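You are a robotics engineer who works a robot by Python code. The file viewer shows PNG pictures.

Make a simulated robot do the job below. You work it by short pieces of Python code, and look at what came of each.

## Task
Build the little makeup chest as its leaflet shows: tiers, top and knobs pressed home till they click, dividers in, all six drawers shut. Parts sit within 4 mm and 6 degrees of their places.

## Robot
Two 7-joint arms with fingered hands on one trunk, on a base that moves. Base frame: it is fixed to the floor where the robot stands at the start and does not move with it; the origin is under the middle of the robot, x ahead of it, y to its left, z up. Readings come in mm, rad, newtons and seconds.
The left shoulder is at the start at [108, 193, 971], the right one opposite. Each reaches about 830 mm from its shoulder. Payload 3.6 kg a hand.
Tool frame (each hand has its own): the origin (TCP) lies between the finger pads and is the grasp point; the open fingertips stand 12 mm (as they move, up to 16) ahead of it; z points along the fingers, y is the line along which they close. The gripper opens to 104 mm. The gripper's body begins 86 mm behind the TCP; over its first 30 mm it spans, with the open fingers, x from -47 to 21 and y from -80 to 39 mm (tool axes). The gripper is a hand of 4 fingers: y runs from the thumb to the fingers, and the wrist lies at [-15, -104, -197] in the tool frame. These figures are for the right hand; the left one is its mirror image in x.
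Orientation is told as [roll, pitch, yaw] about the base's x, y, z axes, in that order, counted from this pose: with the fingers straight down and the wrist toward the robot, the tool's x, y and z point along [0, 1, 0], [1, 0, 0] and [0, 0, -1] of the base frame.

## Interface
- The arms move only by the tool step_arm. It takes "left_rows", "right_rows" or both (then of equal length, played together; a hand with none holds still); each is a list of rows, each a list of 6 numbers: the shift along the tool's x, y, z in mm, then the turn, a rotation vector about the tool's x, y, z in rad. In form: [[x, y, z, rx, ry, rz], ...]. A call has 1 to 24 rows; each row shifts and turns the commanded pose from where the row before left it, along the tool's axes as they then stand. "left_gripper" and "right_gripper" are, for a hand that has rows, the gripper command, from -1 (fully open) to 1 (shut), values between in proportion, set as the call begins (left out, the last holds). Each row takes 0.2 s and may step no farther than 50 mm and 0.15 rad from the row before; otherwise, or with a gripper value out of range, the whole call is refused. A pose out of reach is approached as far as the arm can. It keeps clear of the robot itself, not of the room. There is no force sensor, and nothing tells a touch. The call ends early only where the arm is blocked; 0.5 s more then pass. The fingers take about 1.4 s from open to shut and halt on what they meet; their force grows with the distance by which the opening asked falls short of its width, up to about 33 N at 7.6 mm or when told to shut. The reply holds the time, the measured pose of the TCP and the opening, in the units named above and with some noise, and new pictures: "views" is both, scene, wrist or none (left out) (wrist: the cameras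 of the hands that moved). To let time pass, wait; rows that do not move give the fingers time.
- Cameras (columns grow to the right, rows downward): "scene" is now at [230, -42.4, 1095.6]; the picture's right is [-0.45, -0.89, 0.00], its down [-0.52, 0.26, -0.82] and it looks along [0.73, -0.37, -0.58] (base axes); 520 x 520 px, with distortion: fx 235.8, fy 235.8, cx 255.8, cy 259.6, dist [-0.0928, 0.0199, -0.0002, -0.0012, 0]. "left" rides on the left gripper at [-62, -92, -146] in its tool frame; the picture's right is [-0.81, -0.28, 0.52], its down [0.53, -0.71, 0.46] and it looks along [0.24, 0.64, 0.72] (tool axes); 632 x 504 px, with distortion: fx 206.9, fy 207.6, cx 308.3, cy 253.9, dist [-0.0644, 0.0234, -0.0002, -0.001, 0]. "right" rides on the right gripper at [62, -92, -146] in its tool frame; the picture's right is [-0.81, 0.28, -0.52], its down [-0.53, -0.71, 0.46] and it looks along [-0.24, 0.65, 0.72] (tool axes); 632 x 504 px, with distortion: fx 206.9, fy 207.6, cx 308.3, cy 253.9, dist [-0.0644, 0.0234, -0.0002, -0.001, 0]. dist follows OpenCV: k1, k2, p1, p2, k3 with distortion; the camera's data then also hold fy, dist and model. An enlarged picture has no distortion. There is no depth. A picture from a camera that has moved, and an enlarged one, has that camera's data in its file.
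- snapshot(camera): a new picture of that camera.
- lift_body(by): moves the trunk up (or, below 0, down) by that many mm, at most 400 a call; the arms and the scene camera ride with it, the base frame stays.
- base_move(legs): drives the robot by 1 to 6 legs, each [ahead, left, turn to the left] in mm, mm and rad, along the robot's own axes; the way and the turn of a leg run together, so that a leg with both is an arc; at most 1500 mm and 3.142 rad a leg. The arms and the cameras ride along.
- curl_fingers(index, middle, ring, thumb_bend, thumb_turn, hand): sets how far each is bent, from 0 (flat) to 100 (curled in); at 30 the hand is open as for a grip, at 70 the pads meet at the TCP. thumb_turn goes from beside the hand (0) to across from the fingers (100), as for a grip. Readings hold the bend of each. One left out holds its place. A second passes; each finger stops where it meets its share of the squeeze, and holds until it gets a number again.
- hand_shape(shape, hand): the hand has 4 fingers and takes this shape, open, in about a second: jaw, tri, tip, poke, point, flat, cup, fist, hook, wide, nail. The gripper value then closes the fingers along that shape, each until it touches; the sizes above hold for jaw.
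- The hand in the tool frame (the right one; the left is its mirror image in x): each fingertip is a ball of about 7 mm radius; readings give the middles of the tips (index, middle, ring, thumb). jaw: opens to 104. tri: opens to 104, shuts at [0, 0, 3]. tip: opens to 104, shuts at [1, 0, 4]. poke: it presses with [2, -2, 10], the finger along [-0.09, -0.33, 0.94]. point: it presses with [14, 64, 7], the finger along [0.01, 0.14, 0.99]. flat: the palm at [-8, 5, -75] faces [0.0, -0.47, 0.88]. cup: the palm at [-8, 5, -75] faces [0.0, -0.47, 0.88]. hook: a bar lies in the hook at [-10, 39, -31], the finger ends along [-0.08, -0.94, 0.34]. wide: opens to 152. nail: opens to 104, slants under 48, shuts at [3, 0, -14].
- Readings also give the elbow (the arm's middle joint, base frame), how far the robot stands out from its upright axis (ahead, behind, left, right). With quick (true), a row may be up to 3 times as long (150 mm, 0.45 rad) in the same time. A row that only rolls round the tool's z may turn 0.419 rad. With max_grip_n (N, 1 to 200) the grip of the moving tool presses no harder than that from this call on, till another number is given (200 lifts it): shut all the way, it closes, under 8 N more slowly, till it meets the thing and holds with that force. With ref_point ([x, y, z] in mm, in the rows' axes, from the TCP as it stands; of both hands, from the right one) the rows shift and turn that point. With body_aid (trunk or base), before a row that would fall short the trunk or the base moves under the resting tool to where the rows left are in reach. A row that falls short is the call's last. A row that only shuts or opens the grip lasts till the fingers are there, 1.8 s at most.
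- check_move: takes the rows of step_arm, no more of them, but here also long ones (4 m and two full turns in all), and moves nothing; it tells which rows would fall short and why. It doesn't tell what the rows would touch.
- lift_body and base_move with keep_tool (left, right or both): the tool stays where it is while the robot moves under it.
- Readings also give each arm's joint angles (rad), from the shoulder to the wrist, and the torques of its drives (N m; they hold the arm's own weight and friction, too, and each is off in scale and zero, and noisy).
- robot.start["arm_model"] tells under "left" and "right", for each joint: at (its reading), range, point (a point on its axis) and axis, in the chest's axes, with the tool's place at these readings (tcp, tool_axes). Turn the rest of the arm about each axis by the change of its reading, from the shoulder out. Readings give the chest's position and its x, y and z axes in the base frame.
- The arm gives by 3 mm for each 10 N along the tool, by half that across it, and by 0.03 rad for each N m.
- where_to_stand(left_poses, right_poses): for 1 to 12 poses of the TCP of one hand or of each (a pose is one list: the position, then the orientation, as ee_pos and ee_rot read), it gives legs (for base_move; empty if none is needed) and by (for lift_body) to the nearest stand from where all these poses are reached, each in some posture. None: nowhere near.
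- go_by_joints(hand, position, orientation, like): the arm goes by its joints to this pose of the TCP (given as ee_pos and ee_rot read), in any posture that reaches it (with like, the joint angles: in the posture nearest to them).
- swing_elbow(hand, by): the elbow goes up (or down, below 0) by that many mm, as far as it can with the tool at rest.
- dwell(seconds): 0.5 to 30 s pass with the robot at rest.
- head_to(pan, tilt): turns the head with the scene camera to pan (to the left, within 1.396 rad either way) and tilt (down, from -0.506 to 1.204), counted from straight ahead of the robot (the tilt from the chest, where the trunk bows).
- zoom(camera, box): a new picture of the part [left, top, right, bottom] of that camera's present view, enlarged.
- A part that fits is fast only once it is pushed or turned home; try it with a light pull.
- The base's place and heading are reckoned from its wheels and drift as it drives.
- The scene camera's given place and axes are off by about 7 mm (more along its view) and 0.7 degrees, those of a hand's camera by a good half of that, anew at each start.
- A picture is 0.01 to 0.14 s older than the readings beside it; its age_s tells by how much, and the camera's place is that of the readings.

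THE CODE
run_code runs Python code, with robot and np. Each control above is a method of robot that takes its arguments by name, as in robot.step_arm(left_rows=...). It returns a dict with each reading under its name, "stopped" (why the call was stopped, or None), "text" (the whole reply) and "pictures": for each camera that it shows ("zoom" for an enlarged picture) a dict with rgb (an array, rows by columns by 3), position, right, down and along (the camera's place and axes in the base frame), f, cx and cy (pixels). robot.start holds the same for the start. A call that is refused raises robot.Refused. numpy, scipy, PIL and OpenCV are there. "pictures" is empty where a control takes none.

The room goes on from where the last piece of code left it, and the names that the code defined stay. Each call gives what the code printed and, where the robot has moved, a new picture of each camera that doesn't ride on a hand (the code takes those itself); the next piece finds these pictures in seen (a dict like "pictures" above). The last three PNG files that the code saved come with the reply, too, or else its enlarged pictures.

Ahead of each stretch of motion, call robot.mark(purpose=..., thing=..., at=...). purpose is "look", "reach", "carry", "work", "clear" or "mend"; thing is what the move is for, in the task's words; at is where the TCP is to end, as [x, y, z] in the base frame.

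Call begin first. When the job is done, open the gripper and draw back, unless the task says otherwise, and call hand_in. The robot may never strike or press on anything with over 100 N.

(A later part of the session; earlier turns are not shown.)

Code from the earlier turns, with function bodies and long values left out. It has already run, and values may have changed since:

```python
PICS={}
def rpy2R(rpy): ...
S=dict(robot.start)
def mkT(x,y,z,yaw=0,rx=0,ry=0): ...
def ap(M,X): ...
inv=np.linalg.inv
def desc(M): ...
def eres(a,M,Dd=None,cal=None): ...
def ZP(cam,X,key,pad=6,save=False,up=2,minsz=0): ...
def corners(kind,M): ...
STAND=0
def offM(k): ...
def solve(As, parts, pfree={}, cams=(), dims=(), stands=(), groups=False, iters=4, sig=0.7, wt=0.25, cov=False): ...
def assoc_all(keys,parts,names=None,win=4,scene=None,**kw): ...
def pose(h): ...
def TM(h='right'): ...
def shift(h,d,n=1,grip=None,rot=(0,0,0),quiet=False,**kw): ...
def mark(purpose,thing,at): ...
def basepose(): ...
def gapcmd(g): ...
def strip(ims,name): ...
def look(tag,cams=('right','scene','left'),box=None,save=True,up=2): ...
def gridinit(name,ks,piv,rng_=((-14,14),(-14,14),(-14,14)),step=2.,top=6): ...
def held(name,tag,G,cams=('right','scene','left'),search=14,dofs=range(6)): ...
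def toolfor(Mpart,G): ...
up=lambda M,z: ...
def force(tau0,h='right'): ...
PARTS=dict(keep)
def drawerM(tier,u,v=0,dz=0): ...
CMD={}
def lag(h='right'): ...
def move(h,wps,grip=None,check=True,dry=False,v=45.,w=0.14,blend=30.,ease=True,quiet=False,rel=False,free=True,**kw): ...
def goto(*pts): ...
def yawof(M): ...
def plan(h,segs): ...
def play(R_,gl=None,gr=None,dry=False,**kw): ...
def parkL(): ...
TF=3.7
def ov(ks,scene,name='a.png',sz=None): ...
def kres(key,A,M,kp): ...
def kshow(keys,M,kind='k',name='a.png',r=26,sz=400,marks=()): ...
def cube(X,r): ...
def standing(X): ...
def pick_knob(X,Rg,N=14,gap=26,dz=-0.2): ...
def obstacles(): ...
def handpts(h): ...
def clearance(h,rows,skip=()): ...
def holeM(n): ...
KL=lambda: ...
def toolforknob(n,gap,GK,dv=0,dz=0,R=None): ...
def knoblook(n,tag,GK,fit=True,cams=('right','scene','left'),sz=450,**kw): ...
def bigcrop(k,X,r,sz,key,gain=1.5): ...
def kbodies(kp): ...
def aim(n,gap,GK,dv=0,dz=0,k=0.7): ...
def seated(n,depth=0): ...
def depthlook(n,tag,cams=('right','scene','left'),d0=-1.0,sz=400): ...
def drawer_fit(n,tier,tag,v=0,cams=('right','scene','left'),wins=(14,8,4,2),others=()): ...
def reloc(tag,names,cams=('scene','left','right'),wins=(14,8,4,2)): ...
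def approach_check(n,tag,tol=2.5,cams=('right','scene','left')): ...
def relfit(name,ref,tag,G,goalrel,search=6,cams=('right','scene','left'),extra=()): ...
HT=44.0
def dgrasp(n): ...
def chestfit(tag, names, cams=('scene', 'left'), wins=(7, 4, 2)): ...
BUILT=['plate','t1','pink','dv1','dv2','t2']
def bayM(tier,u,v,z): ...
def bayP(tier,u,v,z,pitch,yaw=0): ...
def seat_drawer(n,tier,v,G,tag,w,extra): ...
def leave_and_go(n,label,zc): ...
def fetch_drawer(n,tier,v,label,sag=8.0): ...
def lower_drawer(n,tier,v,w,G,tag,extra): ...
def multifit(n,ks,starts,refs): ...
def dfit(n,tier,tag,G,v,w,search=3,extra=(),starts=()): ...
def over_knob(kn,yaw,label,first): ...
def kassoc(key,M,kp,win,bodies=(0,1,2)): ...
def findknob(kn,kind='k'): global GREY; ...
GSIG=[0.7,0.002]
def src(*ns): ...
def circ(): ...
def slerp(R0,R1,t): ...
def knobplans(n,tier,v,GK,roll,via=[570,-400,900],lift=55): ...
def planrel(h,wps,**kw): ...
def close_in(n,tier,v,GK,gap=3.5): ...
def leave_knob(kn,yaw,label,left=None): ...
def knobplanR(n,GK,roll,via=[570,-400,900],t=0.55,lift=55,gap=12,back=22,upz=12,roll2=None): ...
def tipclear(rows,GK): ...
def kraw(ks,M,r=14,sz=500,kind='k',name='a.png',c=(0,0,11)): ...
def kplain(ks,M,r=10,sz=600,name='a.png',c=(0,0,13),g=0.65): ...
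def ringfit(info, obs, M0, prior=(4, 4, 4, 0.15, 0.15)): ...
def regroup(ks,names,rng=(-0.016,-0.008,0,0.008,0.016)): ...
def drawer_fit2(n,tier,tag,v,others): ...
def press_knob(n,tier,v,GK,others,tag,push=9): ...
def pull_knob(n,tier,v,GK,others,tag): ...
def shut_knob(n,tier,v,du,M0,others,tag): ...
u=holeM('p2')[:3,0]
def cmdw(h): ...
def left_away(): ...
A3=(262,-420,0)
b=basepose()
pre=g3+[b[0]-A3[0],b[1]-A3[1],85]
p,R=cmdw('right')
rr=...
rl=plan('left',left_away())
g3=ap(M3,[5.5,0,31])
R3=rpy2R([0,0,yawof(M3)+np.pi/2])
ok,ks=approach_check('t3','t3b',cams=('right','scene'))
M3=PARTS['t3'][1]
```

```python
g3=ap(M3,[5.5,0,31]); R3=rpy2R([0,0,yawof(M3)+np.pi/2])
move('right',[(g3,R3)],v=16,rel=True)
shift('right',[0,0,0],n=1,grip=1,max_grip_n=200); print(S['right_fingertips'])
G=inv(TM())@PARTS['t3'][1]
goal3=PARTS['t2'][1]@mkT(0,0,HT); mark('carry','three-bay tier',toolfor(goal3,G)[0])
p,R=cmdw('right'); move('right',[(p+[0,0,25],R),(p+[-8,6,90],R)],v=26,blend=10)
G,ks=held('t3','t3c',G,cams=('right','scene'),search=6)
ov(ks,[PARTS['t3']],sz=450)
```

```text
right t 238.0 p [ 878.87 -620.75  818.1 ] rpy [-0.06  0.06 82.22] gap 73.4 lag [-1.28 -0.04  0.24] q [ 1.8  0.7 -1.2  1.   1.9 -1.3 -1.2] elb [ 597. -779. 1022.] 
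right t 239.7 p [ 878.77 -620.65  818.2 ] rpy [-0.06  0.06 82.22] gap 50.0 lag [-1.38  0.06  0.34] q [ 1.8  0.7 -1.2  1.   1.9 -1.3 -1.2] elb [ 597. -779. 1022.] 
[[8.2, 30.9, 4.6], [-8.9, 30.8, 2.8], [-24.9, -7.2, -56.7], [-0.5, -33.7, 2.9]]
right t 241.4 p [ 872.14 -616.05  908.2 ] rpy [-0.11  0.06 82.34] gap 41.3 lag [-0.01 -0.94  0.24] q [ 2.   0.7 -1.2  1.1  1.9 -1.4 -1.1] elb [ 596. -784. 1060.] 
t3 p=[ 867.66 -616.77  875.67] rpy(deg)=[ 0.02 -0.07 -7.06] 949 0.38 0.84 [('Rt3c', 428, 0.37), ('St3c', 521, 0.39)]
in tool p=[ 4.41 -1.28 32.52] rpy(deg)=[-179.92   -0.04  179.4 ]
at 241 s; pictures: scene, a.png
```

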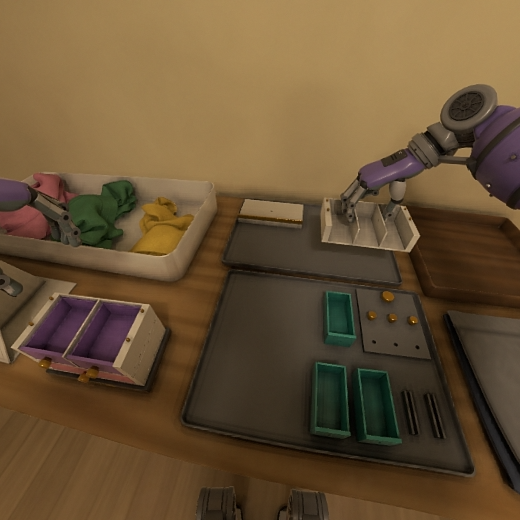

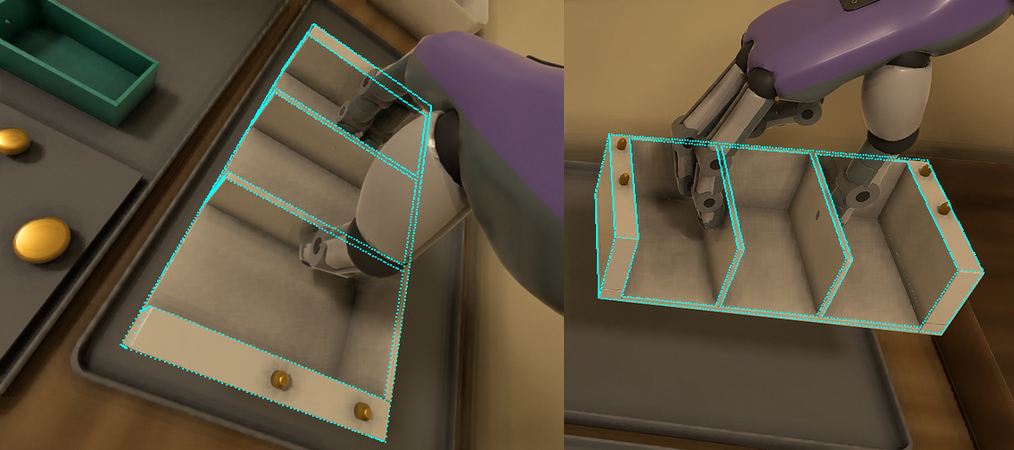

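```python
print(S['right_fingertips'], S['right_finger_gap'], {k:S[k] for k in S if 'bend' in k or 'curl' in k})
T=np.array(S['right_fingertips']); print(ap(inv(G),T))
ks=look('t3d',('right','scene'),box=[ap(PARTS['t3'][1],[x,y,z]) for x in(-20,30) for y in(-55,55) for z in(15,60)],save=False)
from PIL import Image
strip([Image.fromarray(PICS[k]['rgb']).resize((int(PICS[k]['rgb'].shape[1]*600/PICS[k]['rgb'].shape[0]),600)) for k in ks],'a.png')
```

```text
[[9.4, 31.9, 3.3], [-8.7, 31.1, 4.2], [-25.1, -4.9, -65.0], [-0.5, -33.7, 2.9]] 41.3 {'left_bend': [43.0, 43.0, 43.0, 42.0, 99.0], 'right_bend': [52.0, 52.0, 100.0, 55.0, 100.0]}
[[ -4.66  33.27  29.17]
 [ 13.43  32.28  28.29]
 [ 29.39  -3.8   97.55]
 [  4.54 -32.43  29.67]]
at 241 s; pictures: a.png
```

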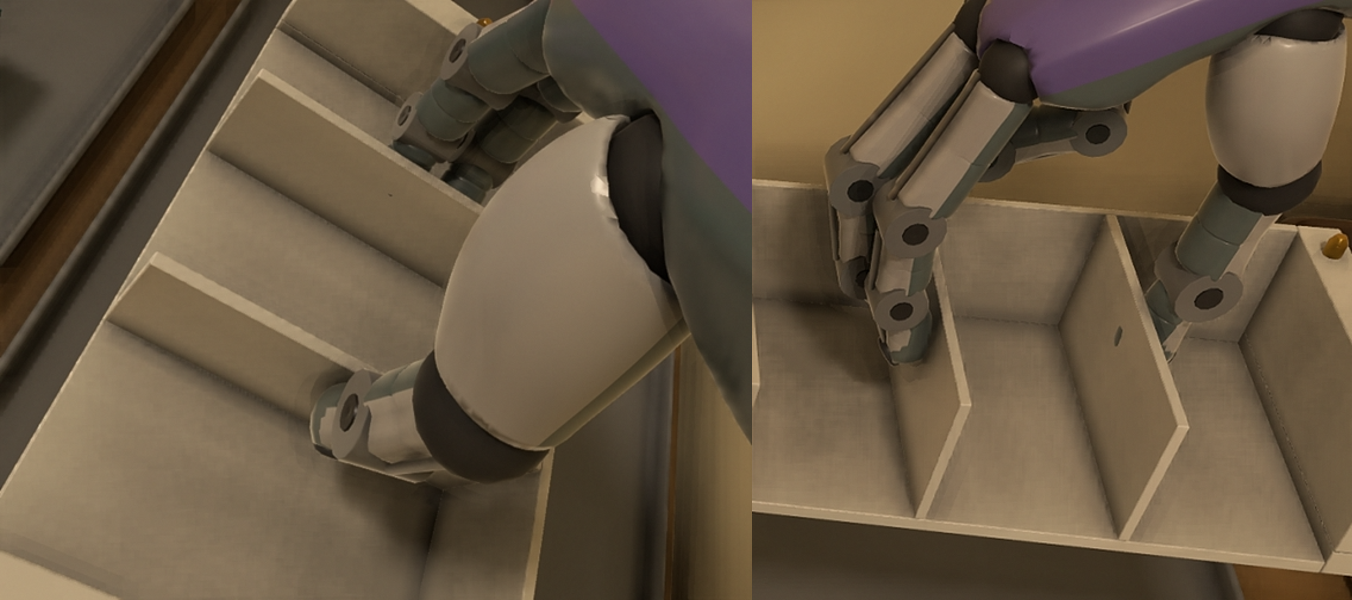

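```python
goto((50,-205,0))
ks=reloc('B3',[['t2','p1','p2','t1','plate'],['g1','g2']],cams=('scene','left'))
print(basepose())
ks=chestfit('B3c',['t2','p1','p2','t1'],cams=('scene','left','right')); print(desc(PARTS['t2'][1]))
G,ks2=held('t3','t3e',G,cams=('right','scene'),search=4)
ov(ks,[PARTS[m] for m in ('t2','p1','p2','t1')],sz=400)
```

```text
legs [[-213.11, 212.95, 0.0]] base [  49.82 -210.32    0.01] [38.5, -208.6, 0.026] None
stand 6 [10.99 -3.11] -0.968574407114606 3282 0.66 0.69 base [  46.8  -211.42    0.01]
[  46.8  -211.42    0.01]
chest p=[ 616.83 -135.46  799.95] rpy(deg)=[ 0.    0.   -3.75] med 0.62
p=[ 617.24 -135.57  843.95] rpy(deg)=[ 0.    0.   -4.25]
t3 p=[ 649.89 -410.94  875.78] rpy(deg)=[ 0.03  0.19 -7.19] 946 0.38 0.82 [('Rt3e', 424, 0.37), ('St3e', 522, 0.39)]
in tool p=[ 5.48 -1.3  32.52] rpy(deg)=[-179.91   -0.19  179.42]
at 244 s; pictures: scene, a.png
```

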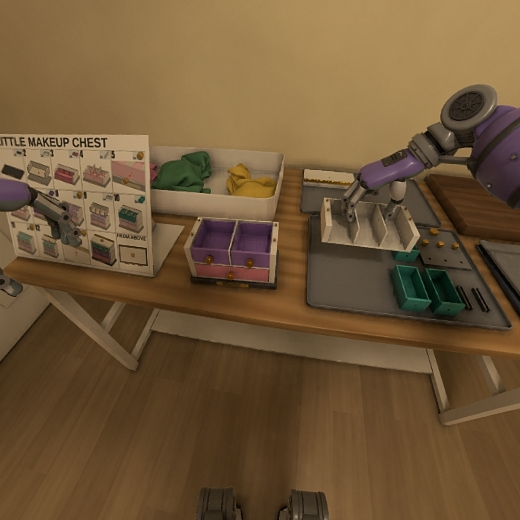

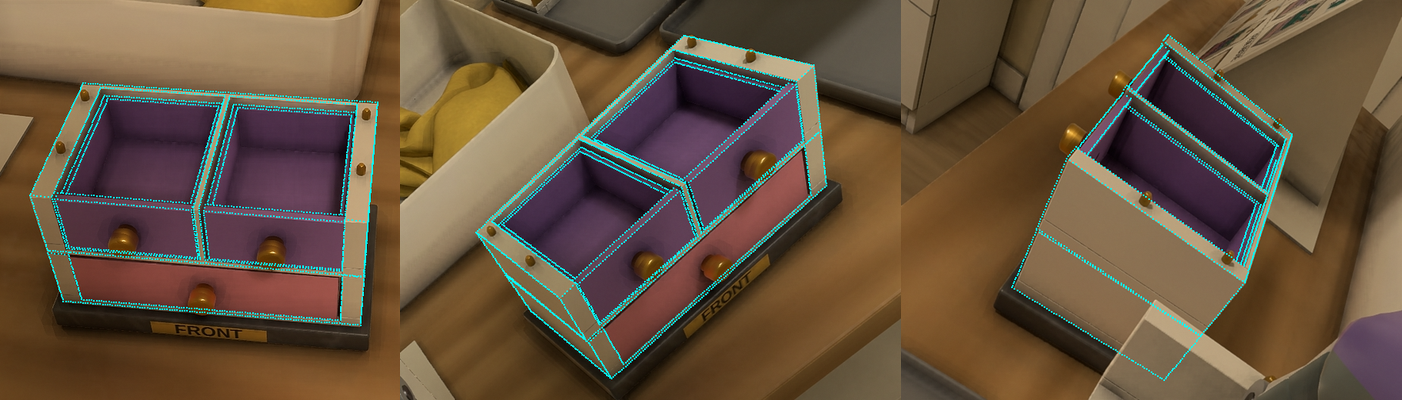

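```python
def setrigid():
    # lower tiers and base are clicked square under the top tier
    M=PARTS['t2'][1]; rp={m:inv(PARTS['t1'][1])@PARTS[m][1] for m in ('pink','dv1','dv2','plate')}
    PARTS['t1']=(PARTS['t1'][0],M@mkT(0,0,-HT))
    for m in rp: PARTS[m]=(PARTS[m][0],PARTS['t1'][1]@rp[m])
setrigid()
rel3=mkT(0,0,HT); goal3=PARTS['t2'][1]@rel3
a,Ra=toolfor(up(goal3,12.5),G); p,R=pose('right')
move('right',[([p[0]-4,p[1]+45,a[2]+20],R),(a+[0,-25,20],Ra),(a,Ra)],v=40,blend=20)
def relfit2(name,ref,tag,G,goalrel,extra=(),cams=('right','scene','left'),search=3):
    kind=PARTS[name][0]; M=TM()@G; PARTS[name]=(kind,M); C=np.vstack([corners(kind,M),corners(*PARTS[ref])]+[corners(*PARTS[e]) for e in extra])
    ks=look(tag,cams,box=np.vstack([C+[0,0,8],C-[0,0,4]]),save=False)
    regroup([k for k in ks if k[0]=='L'],[ref]+list(extra),rng=(-0.012,-0.004,0.004,0.012)); old=list(GSIG); GSIG[1]=0.004
    if search: gridinit(name,ks,ap(TM(),[0,0,3]),((-search,search),)*3,step=1,top=3)
    for win in (5,3,2.5,2):
        As=assoc_all(ks,PARTS,names=[name,ref]+list(extra),win=win)
        o=solve(As,PARTS,{name:list(range(6))},groups=True,iters=2,sig=max(.7,win/3))
    GSIG[:]=old
    print([(a['key'][0],a['part'],len(a['ids']),round(float(np.median(np.abs(eres(a,PARTS[a['part']][1])))),2)) for a in As if a['part'] in(name,ref)])
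    G=inv(TM())@PARTS[name][1]; print('in tool',desc(G)); print('error to goal',desc(inv(PARTS[ref][1]@goalrel)@PARTS[name][1])); return G,ks
G,ks=relfit2('t3','t2','t3f',G,rel3,extra=('t1','p1','p2'))
ov(ks,[PARTS[m] for m in ('t3','t2','t1')],sz=480)
```

```text
right t 246.7 p [ 620.89 -132.94  931.6 ] rpy [-0.11  0.34 85.2 ] gap 41.3 lag [-1.28  1.21 -0.97] q [ 2.1  0.2 -1.3  1.2  1.7 -1.2 -0.6] elb [ 436. -438. 1072.] 
Lt3f score [389, 275, 213, 179] corr [-0.45 -0.42  0.01] [-2.66  2.24  1.02]
[('R', 't3', 415, 0.27), ('R', 't2', 183, 0.7), ('S', 't3', 532, 0.17), ('S', 't2', 290, 0.32), ('L', 't3', 511, 0.24), ('L', 't2', 280, 0.33)]
in tool p=[ 3.52 -2.82 32.39] rpy(deg)=[-179.65    0.17  179.46]
error to goal p=[-0.04 -0.08 11.27] rpy(deg)=[ 0.01 -0.28  0.  ]
at 247 s; pictures: scene, a.png
```

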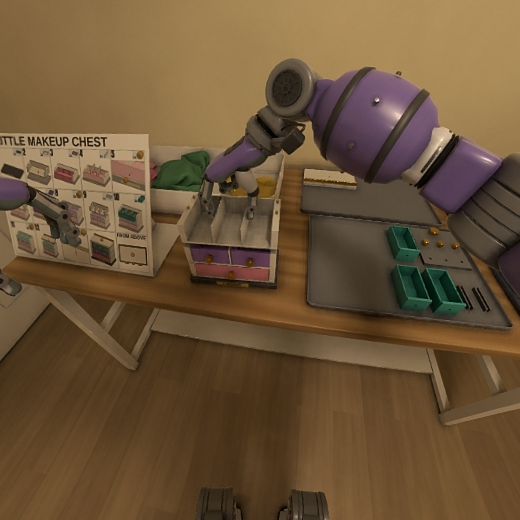

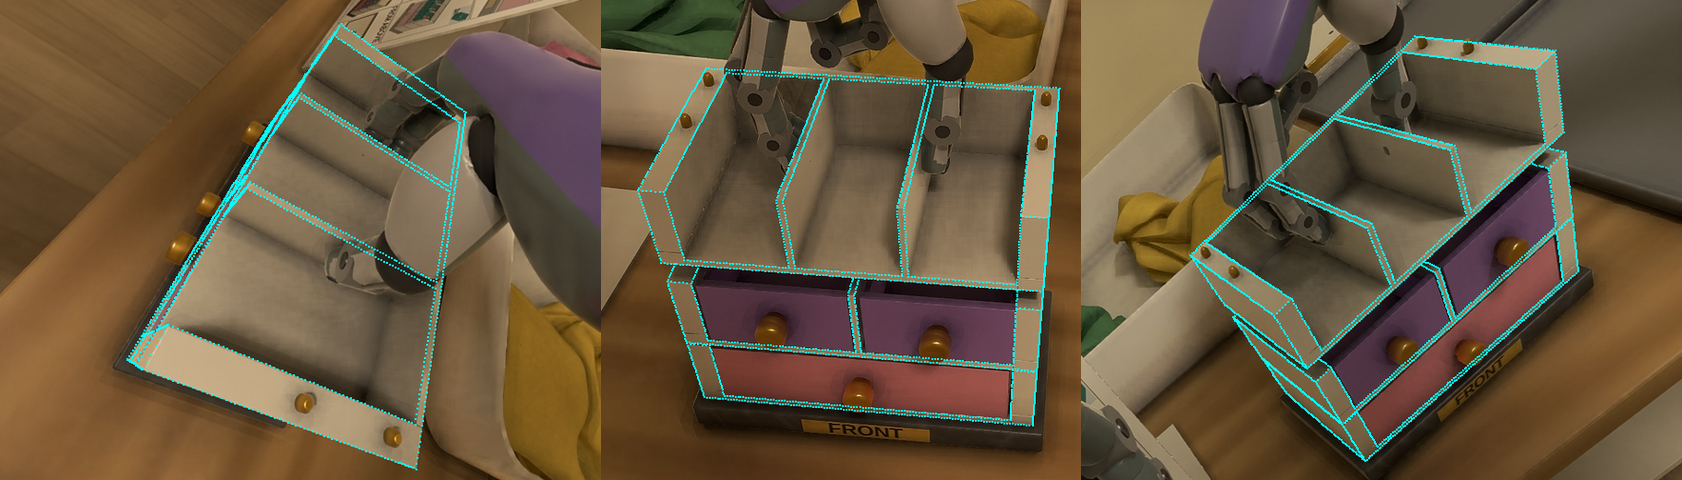

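```python
tau0=np.array(S['right_joint torques'])
move('right',[toolfor(up(goal3,0.5),G)],v=4,w=0.03,rel=True,free=False)
G,ks=relfit2('t3','t2','t3g',G,rel3,extra=('t1','p1','p2'),search=0); print(force(tau0))
ov(ks[1:],[PARTS[m] for m in ('t3','t2','t1')],sz=480)
```

```text
right t 248.7 p [ 621.37 -133.84  921.2 ] rpy [-0.23  0.23 85.32] gap 41.3 lag [-1.01  0.2  -0.59] q [ 2.1  0.3 -1.3  1.2  1.7 -1.2 -0.6] elb [ 438. -440. 1068.] 
Lt3g score [333, 233, 201, 185] corr [-0.56  0.53 -0.8 ] [ 4.67 -1.99 -0.5 ]
[('R', 't3', 407, 0.37), ('R', 't2', 190, 0.84), ('S', 't3', 497, 0.19), ('S', 't2', 212, 0.35), ('L', 't3', 403, 0.53), ('L', 't2', 260, 0.45)]
in tool p=[ 3.42 -2.47 32.25] rpy(deg)=[-179.59    0.28  179.6 ]
error to goal p=[ 0.68 -0.55  0.99] rpy(deg)=[ 0.18 -0.51 -0.03]
[ 0.12 -2.02 -1.21]
at 249 s; pictures: scene, a.png
```

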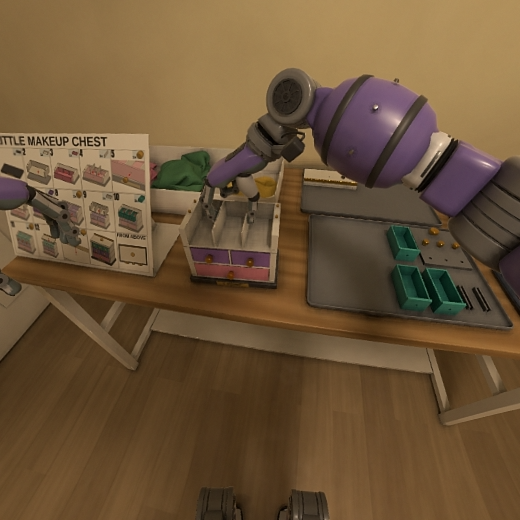

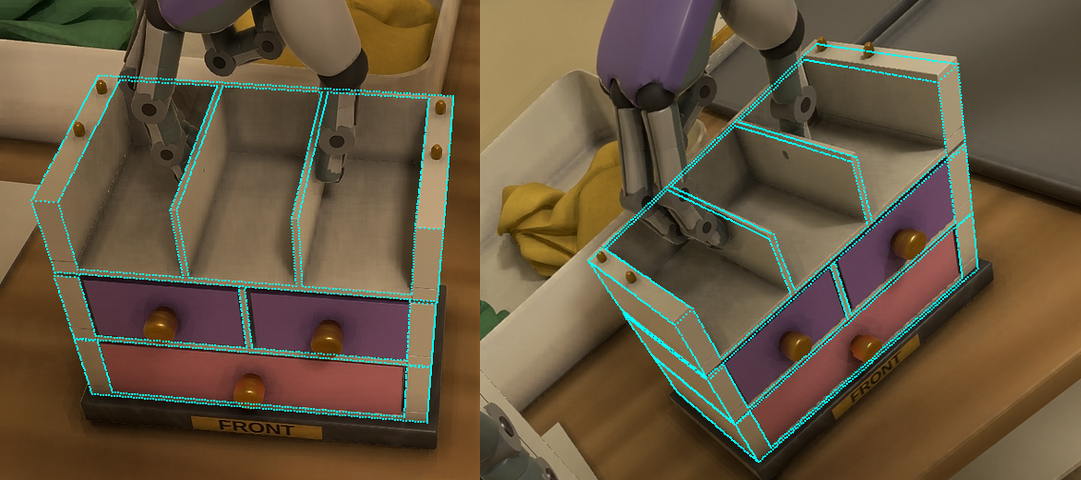

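```python
mark('work','three-bay tier',toolfor(goal3,G)[0])
shift('right',[-0.3,0.3,-15],n=5); print(force(tau0),S['right_fingertips'])
def seam(tag,tier,cams=('scene','left'),name='a.png',h=420):
    M=PARTS[tier][1]; ims=[]
    for c in cams:
        for vv in (84,-84):
            k=c[0].upper()+tag+str(vv); 
            if ZP(c,[ap(M,[x,vv+y,z]) for x in(-52,-40) for y in(-14,14) for z in(-52,14)],k) is not None:
                im=Image.fromarray(PICS[k]['rgb']); ims.append(im.resize((int(im.width*h/im.height),h),Image.LANCZOS))
    strip(ims,name)
PARTS['t3']=(PARTS['t3'][0],goal3); seam('s1','t3')
```

```text
right t 249.8 p [ 620.49 -132.83  920.  ] rpy [-0.17 -0.23 85.09] gap 41.8 lag [-1.51  0.89 13.21] q [ 2.1  0.3 -1.3  1.2  1.7 -1.2 -0.6] elb [ 436. -444. 1066.] 
[ -0.27   0.21 -23.41] [[8.9, 29.6, 4.0], [-8.8, 31.2, 2.2], [-25.1, -4.9, -65.0], [-1.1, -33.3, 3.4]]
at 250 s; pictures: scene, a.png
```

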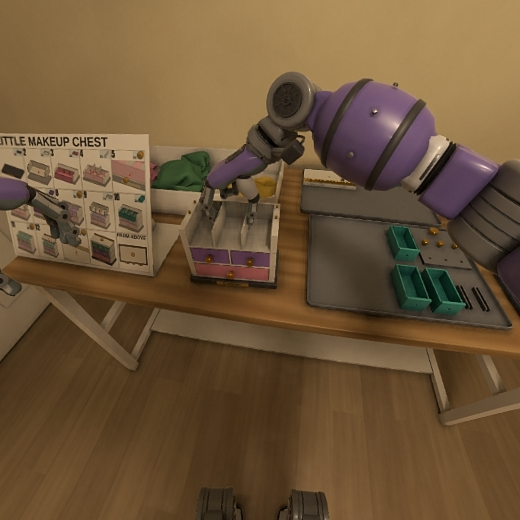

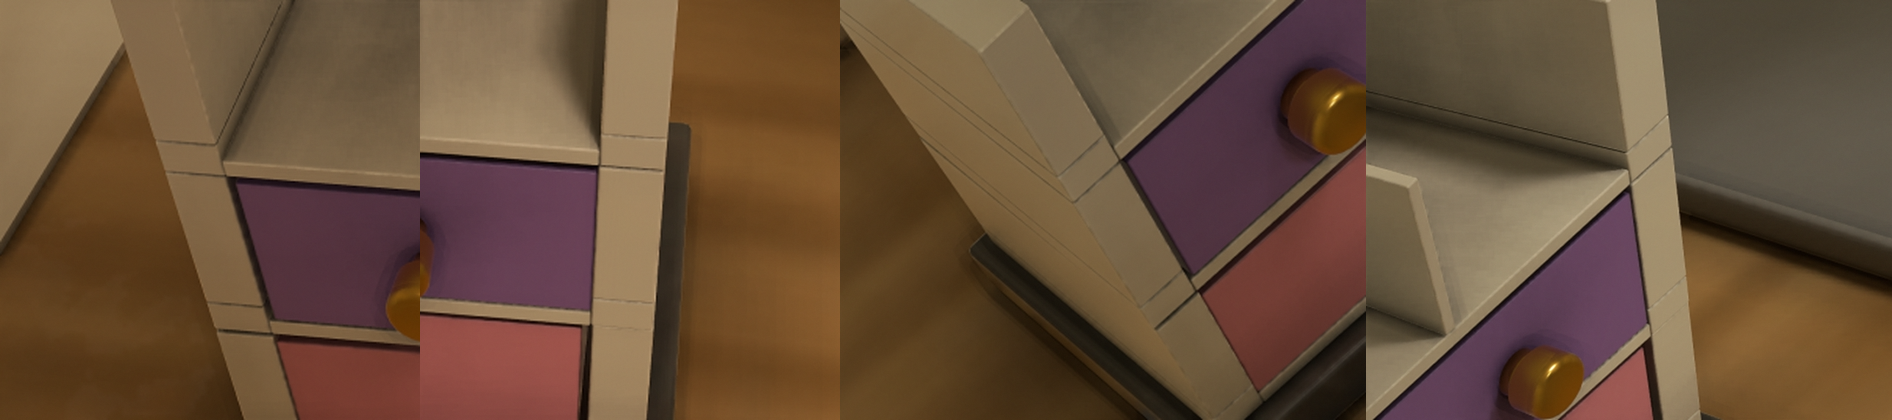

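```python
shift('right',[0,0,-4],n=2); print(force(tau0))
shift('right',[0,0,lag()[2]+4.5],n=5); print(force(tau0))
seam('s2','t3')
```

```text
right t 250.4 p [ 620.5  -132.33  919.5 ] rpy [-0.17 -0.23 85.09] gap 41.8 lag [-1.48  1.42 16.71] q [ 2.1  0.3 -1.3  1.2  1.7 -1.2 -0.6] elb [ 433. -442. 1066.] 
[  1.87   2.54 -30.58]
right t 251.8 p [ 620.79 -132.43  920.5 ] rpy [ 0.23  0.06 85.32] gap 41.9 lag [-1.3   1.17 -3.5 ] q [ 2.1  0.3 -1.3  1.2  1.7 -1.2 -0.6] elb [ 437. -442. 1065.] 
[ 0.43 -1.2   4.77]
at 252 s; pictures: scene, a.png
```

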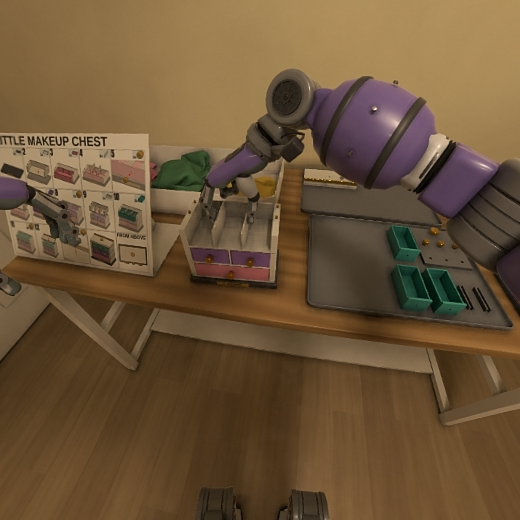

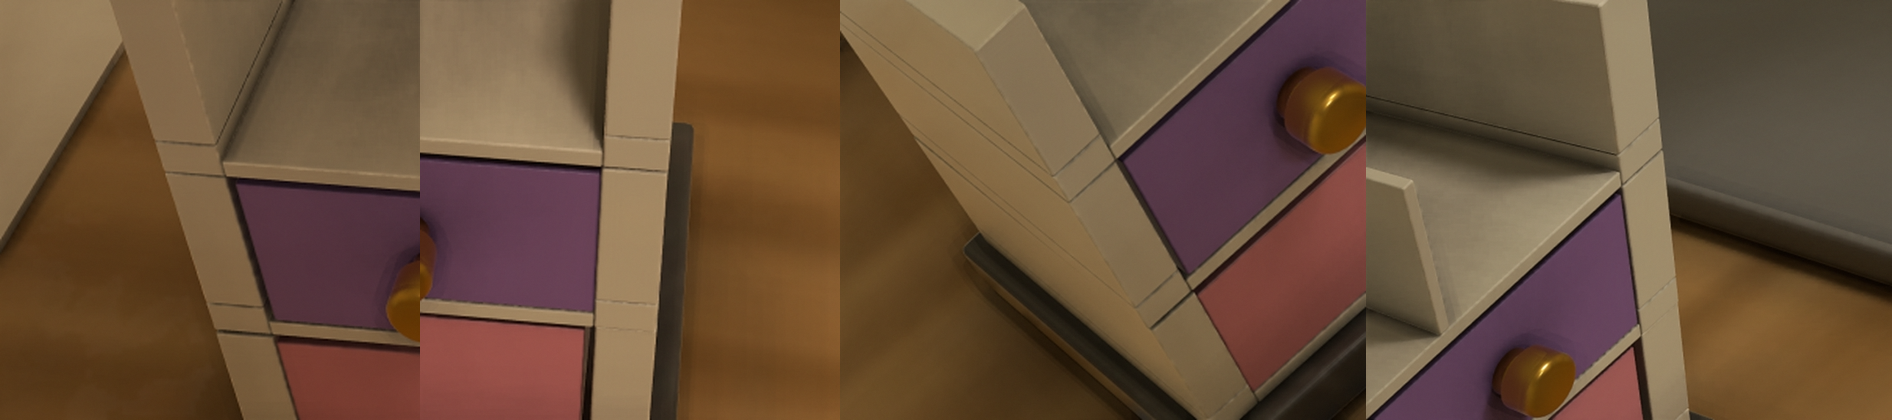

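```python
BUILT.append('t3'); PARTS['t3']=(PARTS['t3'][0],PARTS['t2'][1]@rel3)
p,R=pose('right'); mark('clear','three-bay tier',p+[0,0,45])
shift('right',[0,0,-3],n=1,grip=gapcmd(72),quiet=True); shift('right',[0,0,0],n=1,quiet=True); print(S['right_finger_gap'],S['right_fingertips'])
p,R=cmdw('right'); g,Rg=dgrasp('g1')
rr=plan('right',[([(p+[0,0,42],R)],dict(v=24,w=0.14,blend=5,ease=False))]); play({'right':rr})
mark('reach','first green drawer',g)
p,R=cmdw('right')
move('right',[(p+[-6,-30,10],R),([590,-340,955],slerp(R,Rg,0.6)),(g+[0,10,70],Rg),(g+[0,0,32],Rg)],blend=22,grip=gapcmd(22))
ok,ks=approach_check('g1','g1a'); print(ok); ov(ks,[PARTS['g1']],sz=350)
```

```text
73.6 [[8.9, 44.2, 4.0], [-9.6, 42.8, 4.3], [-25.8, -7.2, -56.8], [-0.2, -44.1, 3.3]]
right t 255.0 p [ 623.47 -133.98  963.3 ] rpy [ 0.23  0.06 85.32] gap 73.6 lag [ 0.96 -0.26  0.21] q [ 2.1  0.2 -1.3  1.2  1.8 -1.3 -0.6] elb [ 434. -433. 1088.] 
right t 258.4 p [ 508.13 -501.98  845.8 ] rpy [ 0.23  0.17 -7.27] gap 21.3 lag [-1.14  1.2  -0.1 ] q [ 1.9  1.4 -1.5  2.3  0.8 -1.2  1.2] elb [ 204. -702. 1077.] 
g1 p=[ 554.35 -511.04  785.95] rpy(deg)=[ 0.    0.   -7.76] 410 0.6 0.77 [('Rg1a', 72, 0.45), ('Sg1a', 130, 0.84), ('Lg1a', 208, 0.46)]
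True
at 258 s; pictures: scene, a.png
```

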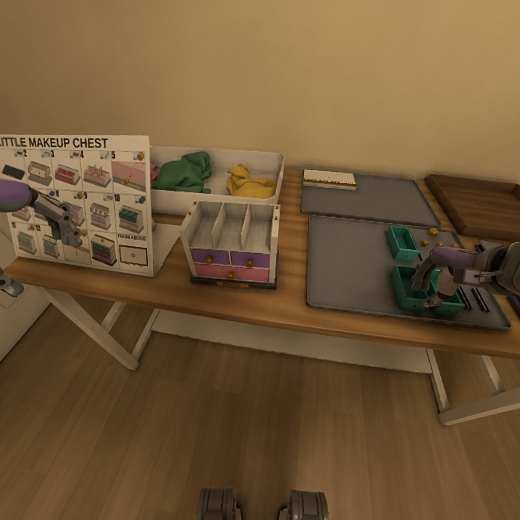

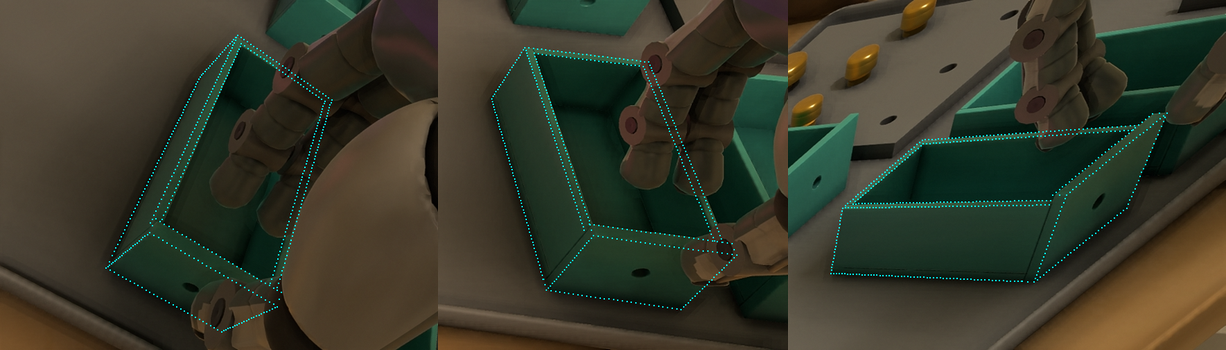

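```python
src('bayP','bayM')
def fetch_green(n,v,label,via,sag=6.0,tier='t3'):
    g,Rg=dgrasp(n)
    move('right',[(g,Rg)],v=16,rel=True); shift('right',[0,0,0],n=1,grip=1,quiet=True); print(S['right_fingertips'])
    piv=mkT(-45.6,0,24.5); G=inv(TM())@PARTS[n][1]@piv@mkT(0,0,0,0,0,np.radians(sag))@inv(piv); p,R=pose('right'); mark('carry',label,toolfor(bayM(tier,-1.3,v,TF),G)[0])
    a,Ra=toolfor(bayP(tier,-13,v,43.15+9.5,4),G); zt=a[2]+20
    wps=[(p+[0,0,52],R),(via,Ra),([a[0]-2,-272,zt],Ra)]+([([a[0],a[1]-25,zt-4],Ra)] if v>-20 else [])+[(a,Ra)]
    move('right',wps,blend=22)
    return G
n='g1'; tier='t3'; v=53; w=50
G=fetch_green(n,v,'first green drawer',[535,-400,935])
G,ks=dfit(n,tier,'g1b',G,v,w,search=4,extra=('t2',))
ov(ks,[PARTS[n],PARTS['t3']],sz=480)
```

```text
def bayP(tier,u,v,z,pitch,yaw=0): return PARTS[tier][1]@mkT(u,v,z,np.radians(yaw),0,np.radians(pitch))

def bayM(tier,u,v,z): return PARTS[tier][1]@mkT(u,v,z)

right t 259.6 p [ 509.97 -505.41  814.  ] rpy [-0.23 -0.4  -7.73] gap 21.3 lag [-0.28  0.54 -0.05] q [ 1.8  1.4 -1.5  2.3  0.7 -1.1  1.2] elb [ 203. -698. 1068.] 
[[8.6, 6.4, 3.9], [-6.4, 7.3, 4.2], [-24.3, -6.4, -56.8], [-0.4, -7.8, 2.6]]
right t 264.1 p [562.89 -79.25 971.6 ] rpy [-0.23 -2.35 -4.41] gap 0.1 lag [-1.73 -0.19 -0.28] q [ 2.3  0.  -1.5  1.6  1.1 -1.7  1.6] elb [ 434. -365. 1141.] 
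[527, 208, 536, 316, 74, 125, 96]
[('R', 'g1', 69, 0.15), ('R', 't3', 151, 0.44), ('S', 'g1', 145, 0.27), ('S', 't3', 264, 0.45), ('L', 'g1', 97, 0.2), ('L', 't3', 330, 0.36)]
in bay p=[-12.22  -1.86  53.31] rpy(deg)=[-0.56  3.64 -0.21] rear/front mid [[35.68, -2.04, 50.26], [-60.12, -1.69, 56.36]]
at 264 s; pictures: scene, a.png
```

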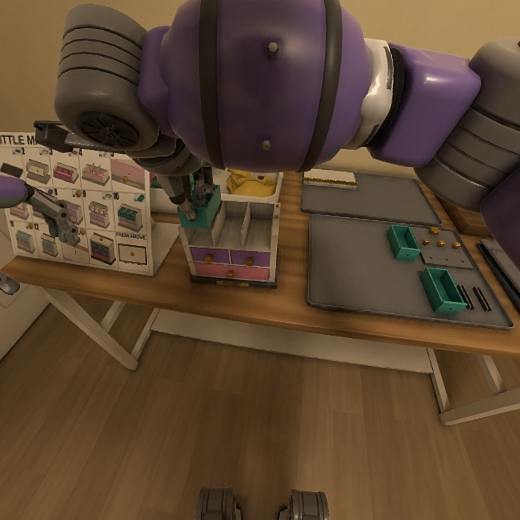

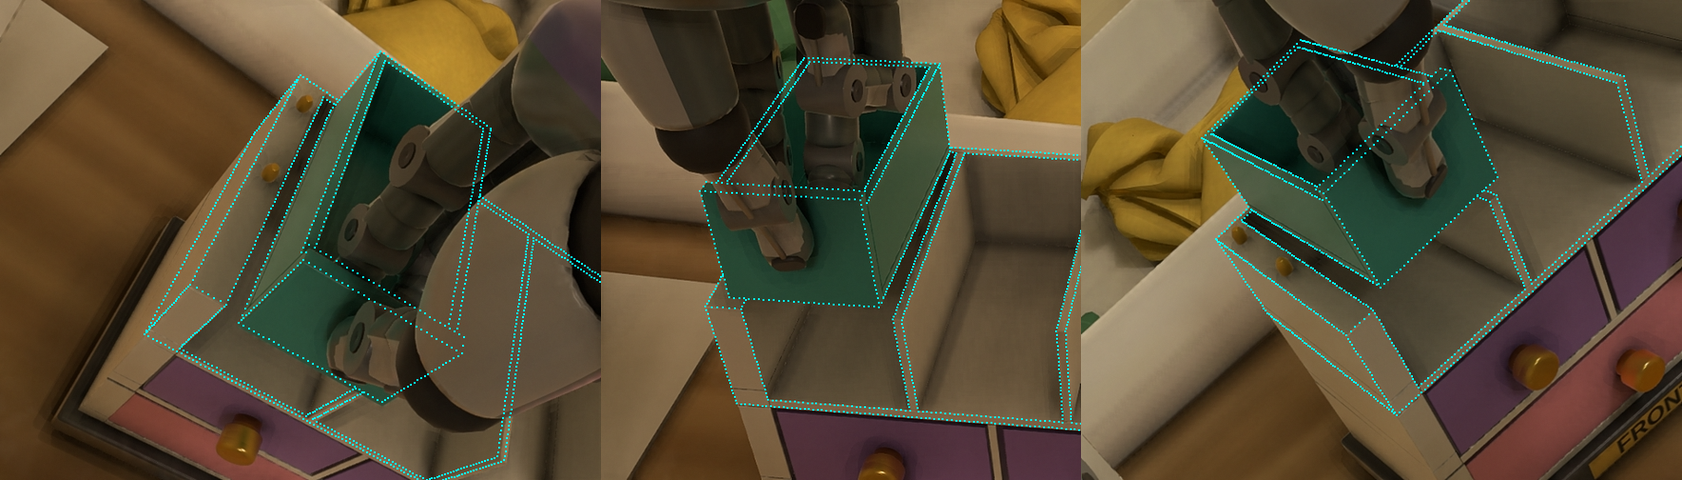

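```python
G,ks,ok=lower_drawer(n,tier,v,w,G,'g1c',('t2',))
ov(ks,[PARTS[n],PARTS['t3']],sz=420)
```

```text
right t 264.7 p [566.43 -76.71 966.6 ] rpy [ 0.29 -2.29 -3.89] gap 0.1 lag [ 0.91  0.67 -0.54] q [ 2.3  0.  -1.5  1.6  1.1 -1.7  1.6] elb [ 432. -365. 1137.] 
[243, 475, 468, 180, 477, 478, 144]
[('R', 'g1', 55, 0.2), ('R', 't3', 141, 0.35), ('S', 'g1', 146, 0.3), ('S', 't3', 255, 0.47), ('L', 'g1', 92, 0.16), ('L', 't3', 326, 0.36)]
in bay p=[-11.11   0.29  47.52] rpy(deg)=[0.   3.74 0.44] rear/front mid [[36.78, 0.66, 44.39], [-59.01, -0.08, 50.65]]
right t 265.8 p [564.52 -77.48 956.9 ] rpy [ 0.17 -1.78 -4.29] gap 0.1 lag [-0.24 -0.21 -0.92] q [ 2.3  0.  -1.5  1.6  1.  -1.7  1.6] elb [ 433. -364. 1133.] 
[329, 216, 112, 178, 73, 90, 87]
[('R', 'g1', 46, 0.35), ('R', 't3', 134, 0.45), ('S', 'g1', 112, 0.36), ('S', 't3', 257, 0.54), ('L', 'g1', 75, 0.31), ('L', 't3', 310, 0.44)]
in bay p=[-11.94   0.14  38.09] rpy(deg)=[0.03 4.09 0.89] rear/front mid [[35.93, 0.89, 34.66], [-59.81, -0.61, 41.52]]
entered True [34.68 34.65 38.1  38.08]
right t 267.6 p [573.22 -77.12 920.9 ] rpy [ 0.34 -5.16 -5.44] gap 0.1 lag [-0.37  0.16 -0.71] q [ 2.2  0.  -1.6  1.6  0.9 -1.7  1.7] elb [ 439. -361. 1111.] 
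[61, 107, 80, 51, 62, 93, 86]
[('R', 'g1', 16, 0.48), ('R', 't3', 125, 0.31), ('S', 'g1', 59, 0.41), ('S', 't3', 154, 0.47), ('L', 'g1', 24, 0.34), ('L', 't3', 248, 0.5)]
in bay p=[-3.52  1.75  5.55] rpy(deg)=[0.15 0.25 3.71] rear/front mid [[44.37, 4.86, 5.34], [-51.42, -1.35, 5.76]]
at 268 s; pictures: scene, a.png
```

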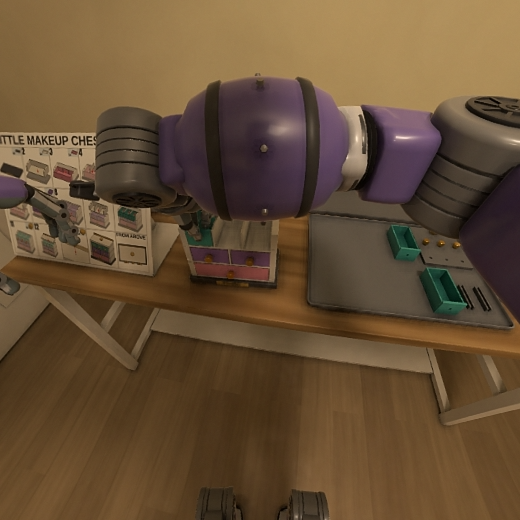

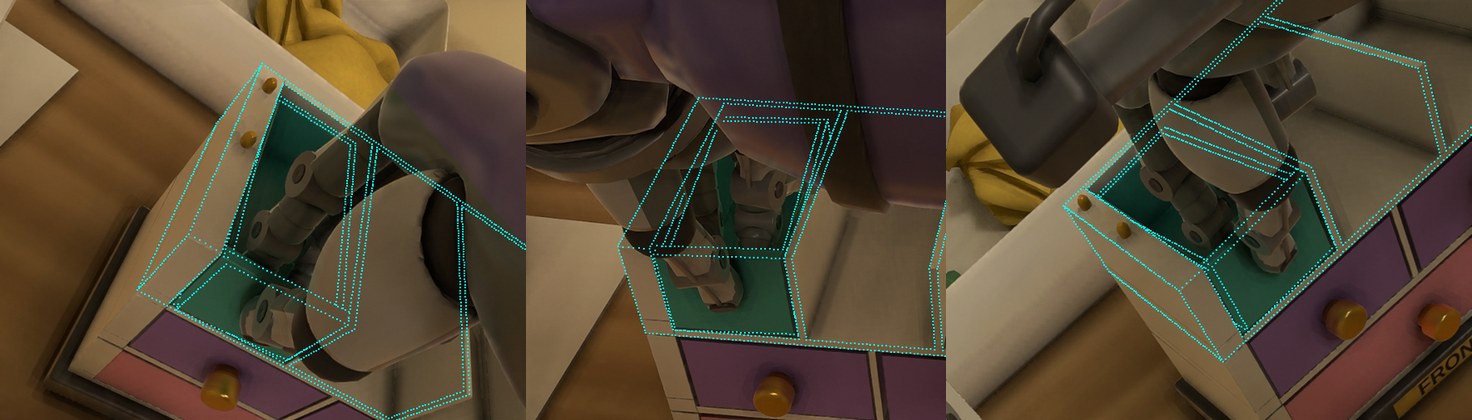

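```python
def depth_scan(n,tier,v,ks,rng=np.arange(-7,0.1,0.5),dz=0.3):
    sc=[]
    for du in rng:
        PARTS[n]=(PARTS[n][0],drawerM(tier,du,v,dz)); As=assoc_all(ks,PARTS,names=[n],win=2.5); e=np.concatenate([eres(x,PARTS[n][1]) for x in As]); sc.append((int(np.exp(-e**2/1.5).sum()),float(du)))
    du=max(sc)[1]; PARTS[n]=(PARTS[n][0],drawerM(tier,du,v)); print('depth',du,[s[0] for s in sc]); return du
du=depth_scan(n,tier,v,ks)
print(desc(inv(bayM(tier,0,v,0))@TM()), lag())
k='Lg1z'; ZP('left',[ap(PARTS['t3'][1],[x,v+y,z]) for x in(-55,-40) for y in(-35,35) for z in(0,45)],k); ov([k],[PARTS[n]],sz=500)
```

```text
depth -1.0 [27, 42, 46, 35, 34, 36, 33, 34, 36, 51, 45, 37, 51, 45, 26]
p=[-48.23   2.02  32.95] rpy(deg)=[174.84  -0.34  88.84] [-0.37  0.16 -0.71]
at 268 s; pictures: a.png
```

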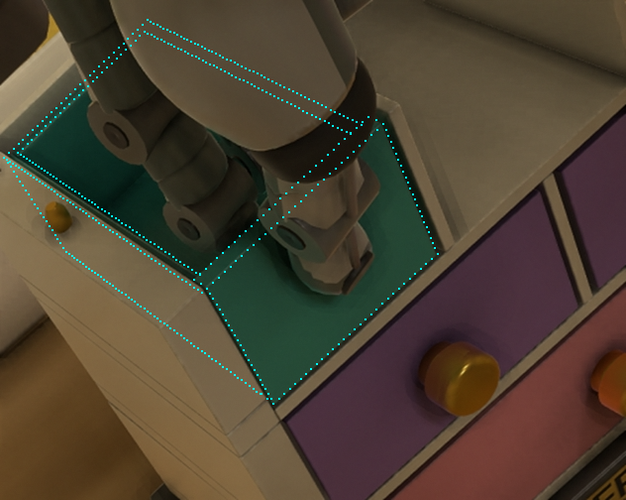

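```python
PARTS[n]=(PARTS[n][0],drawerM(tier,-1.8,v)); BUILT.append('g1')
def leave_green(n,label,zc=966):
    p,R=pose('right'); mark('clear','green drawer',[p[0],p[1],zc])
    shift('right',[0,0,0],n=1,grip=gapcmd(22),quiet=True)
    p,R=pose('right'); g,Rg=dgrasp(n); mark('reach',label,g)
    move('right',[([p[0]-2,p[1],zc+4],R),([p[0]*0.7+g[0]*0.3,-285,zc],Rg),(g+[0,12,72],Rg),(g+[0,0,32],Rg)],blend=18)
leave_green('g2','second green drawer')
ok,ks=approach_check('g2','g2a'); print(ok); ov(ks,[PARTS['g2']],sz=300,name='b.png')
ks=look('g1y',('scene','left'),box=corners(*PARTS['t3']),save=False); regroup(ks[1:],['t3','t2'],rng=(-0.012,-0.004,0.004,0.012)); depth_scan('g1','t3',53,ks,dz=0)
ov(ks,[PARTS['g1'],PARTS['t3']],sz=420)
```

```text
right t 272.5 p [ 503.88 -575.82  846.3 ] rpy [-0.4   0.   -7.27] gap 22.1 lag [2.29 0.13 0.3 ] q [ 2.   1.6 -1.6  2.2  1.  -1.   0.9] elb [ 147. -710. 1082.] 
g2 p=[ 545.62 -581.08  785.87] rpy(deg)=[ 0.   0.  -6.5] 270 0.77 0.63 [('Rg2a', 40, 0.93), ('Sg2a', 115, 0.59), ('Lg2a', 115, 0.98)]
True
Lg1y score [537, 262, 235, 197] corr [ 0.57 -0.47  0.56] [ 1.76 -2.88 -0.72]
depth -1.5 [104, 98, 102, 101, 102, 96, 106, 118, 122, 127, 127, 127, 113, 107, 107]
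at 273 s; pictures: scene, b.png, a.png
```

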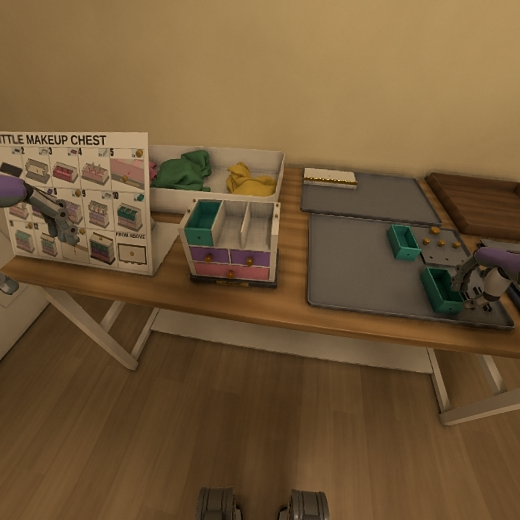

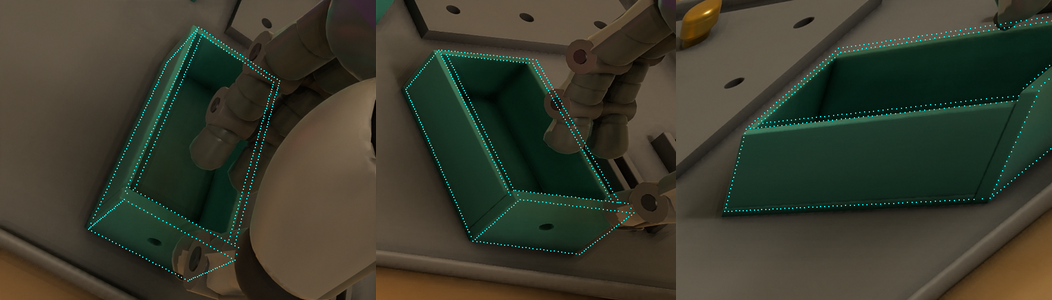

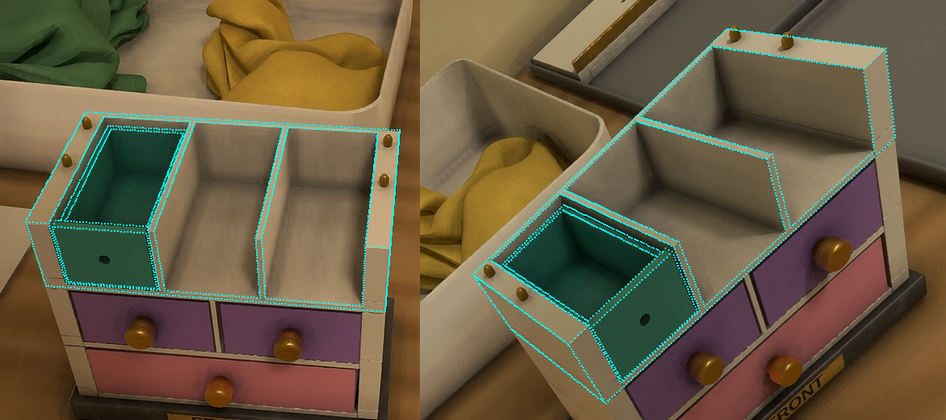

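```python
n='g2'; v=0
M_=PARTS[n][1]; PARTS[n]=(PARTS[n][0],mkT(M_[0,3],M_[1,3],M_[2,3],np.radians(-7.1)))
G=fetch_green(n,v,'second green drawer',[535,-420,935])
G,ks=dfit(n,tier,'g2b',G,v,w,search=3,extra=('t2','g1'))
ov(ks,[PARTS[n],PARTS['t3']],sz=450)
```

```text
right t 273.6 p [ 498.08 -575.72  813.4 ] rpy [ 0.17  0.06 -7.39] gap 22.1 lag [-0.01 -0.21 -0.11] q [ 1.9  1.6 -1.6  2.2  0.9 -0.9  1. ] elb [ 152. -708. 1081.] 
[[10.2, 4.8, 3.5], [-9.5, 6.5, 3.2], [-24.5, -7.2, -58.3], [0.4, -8.1, 2.6]]
right t 278.1 p [ 556.71 -130.85  971.2 ] rpy [ 0.4  -1.83 -4.46] gap 0.0 lag [-0.79  0.49 -0.11] q [ 2.3  0.2 -1.5  1.8  1.1 -1.7  1.7] elb [ 436. -416. 1141.] 
[106, 176, 170, 165, 176, 89, 488]
[('R', 'g2', 86, 0.52), ('R', 't3', 182, 0.46), ('S', 'g2', 131, 0.25), ('S', 't3', 253, 0.46), ('L', 'g2', 134, 0.33), ('L', 't3', 429, 0.47)]
in bay p=[-16.8    2.89  51.8 ] rpy(deg)=[0.47 5.53 2.51] rear/front mid [[30.93, 4.99, 47.17], [-64.53, 0.8, 56.43]]
at 278 s; pictures: scene, a.png
```

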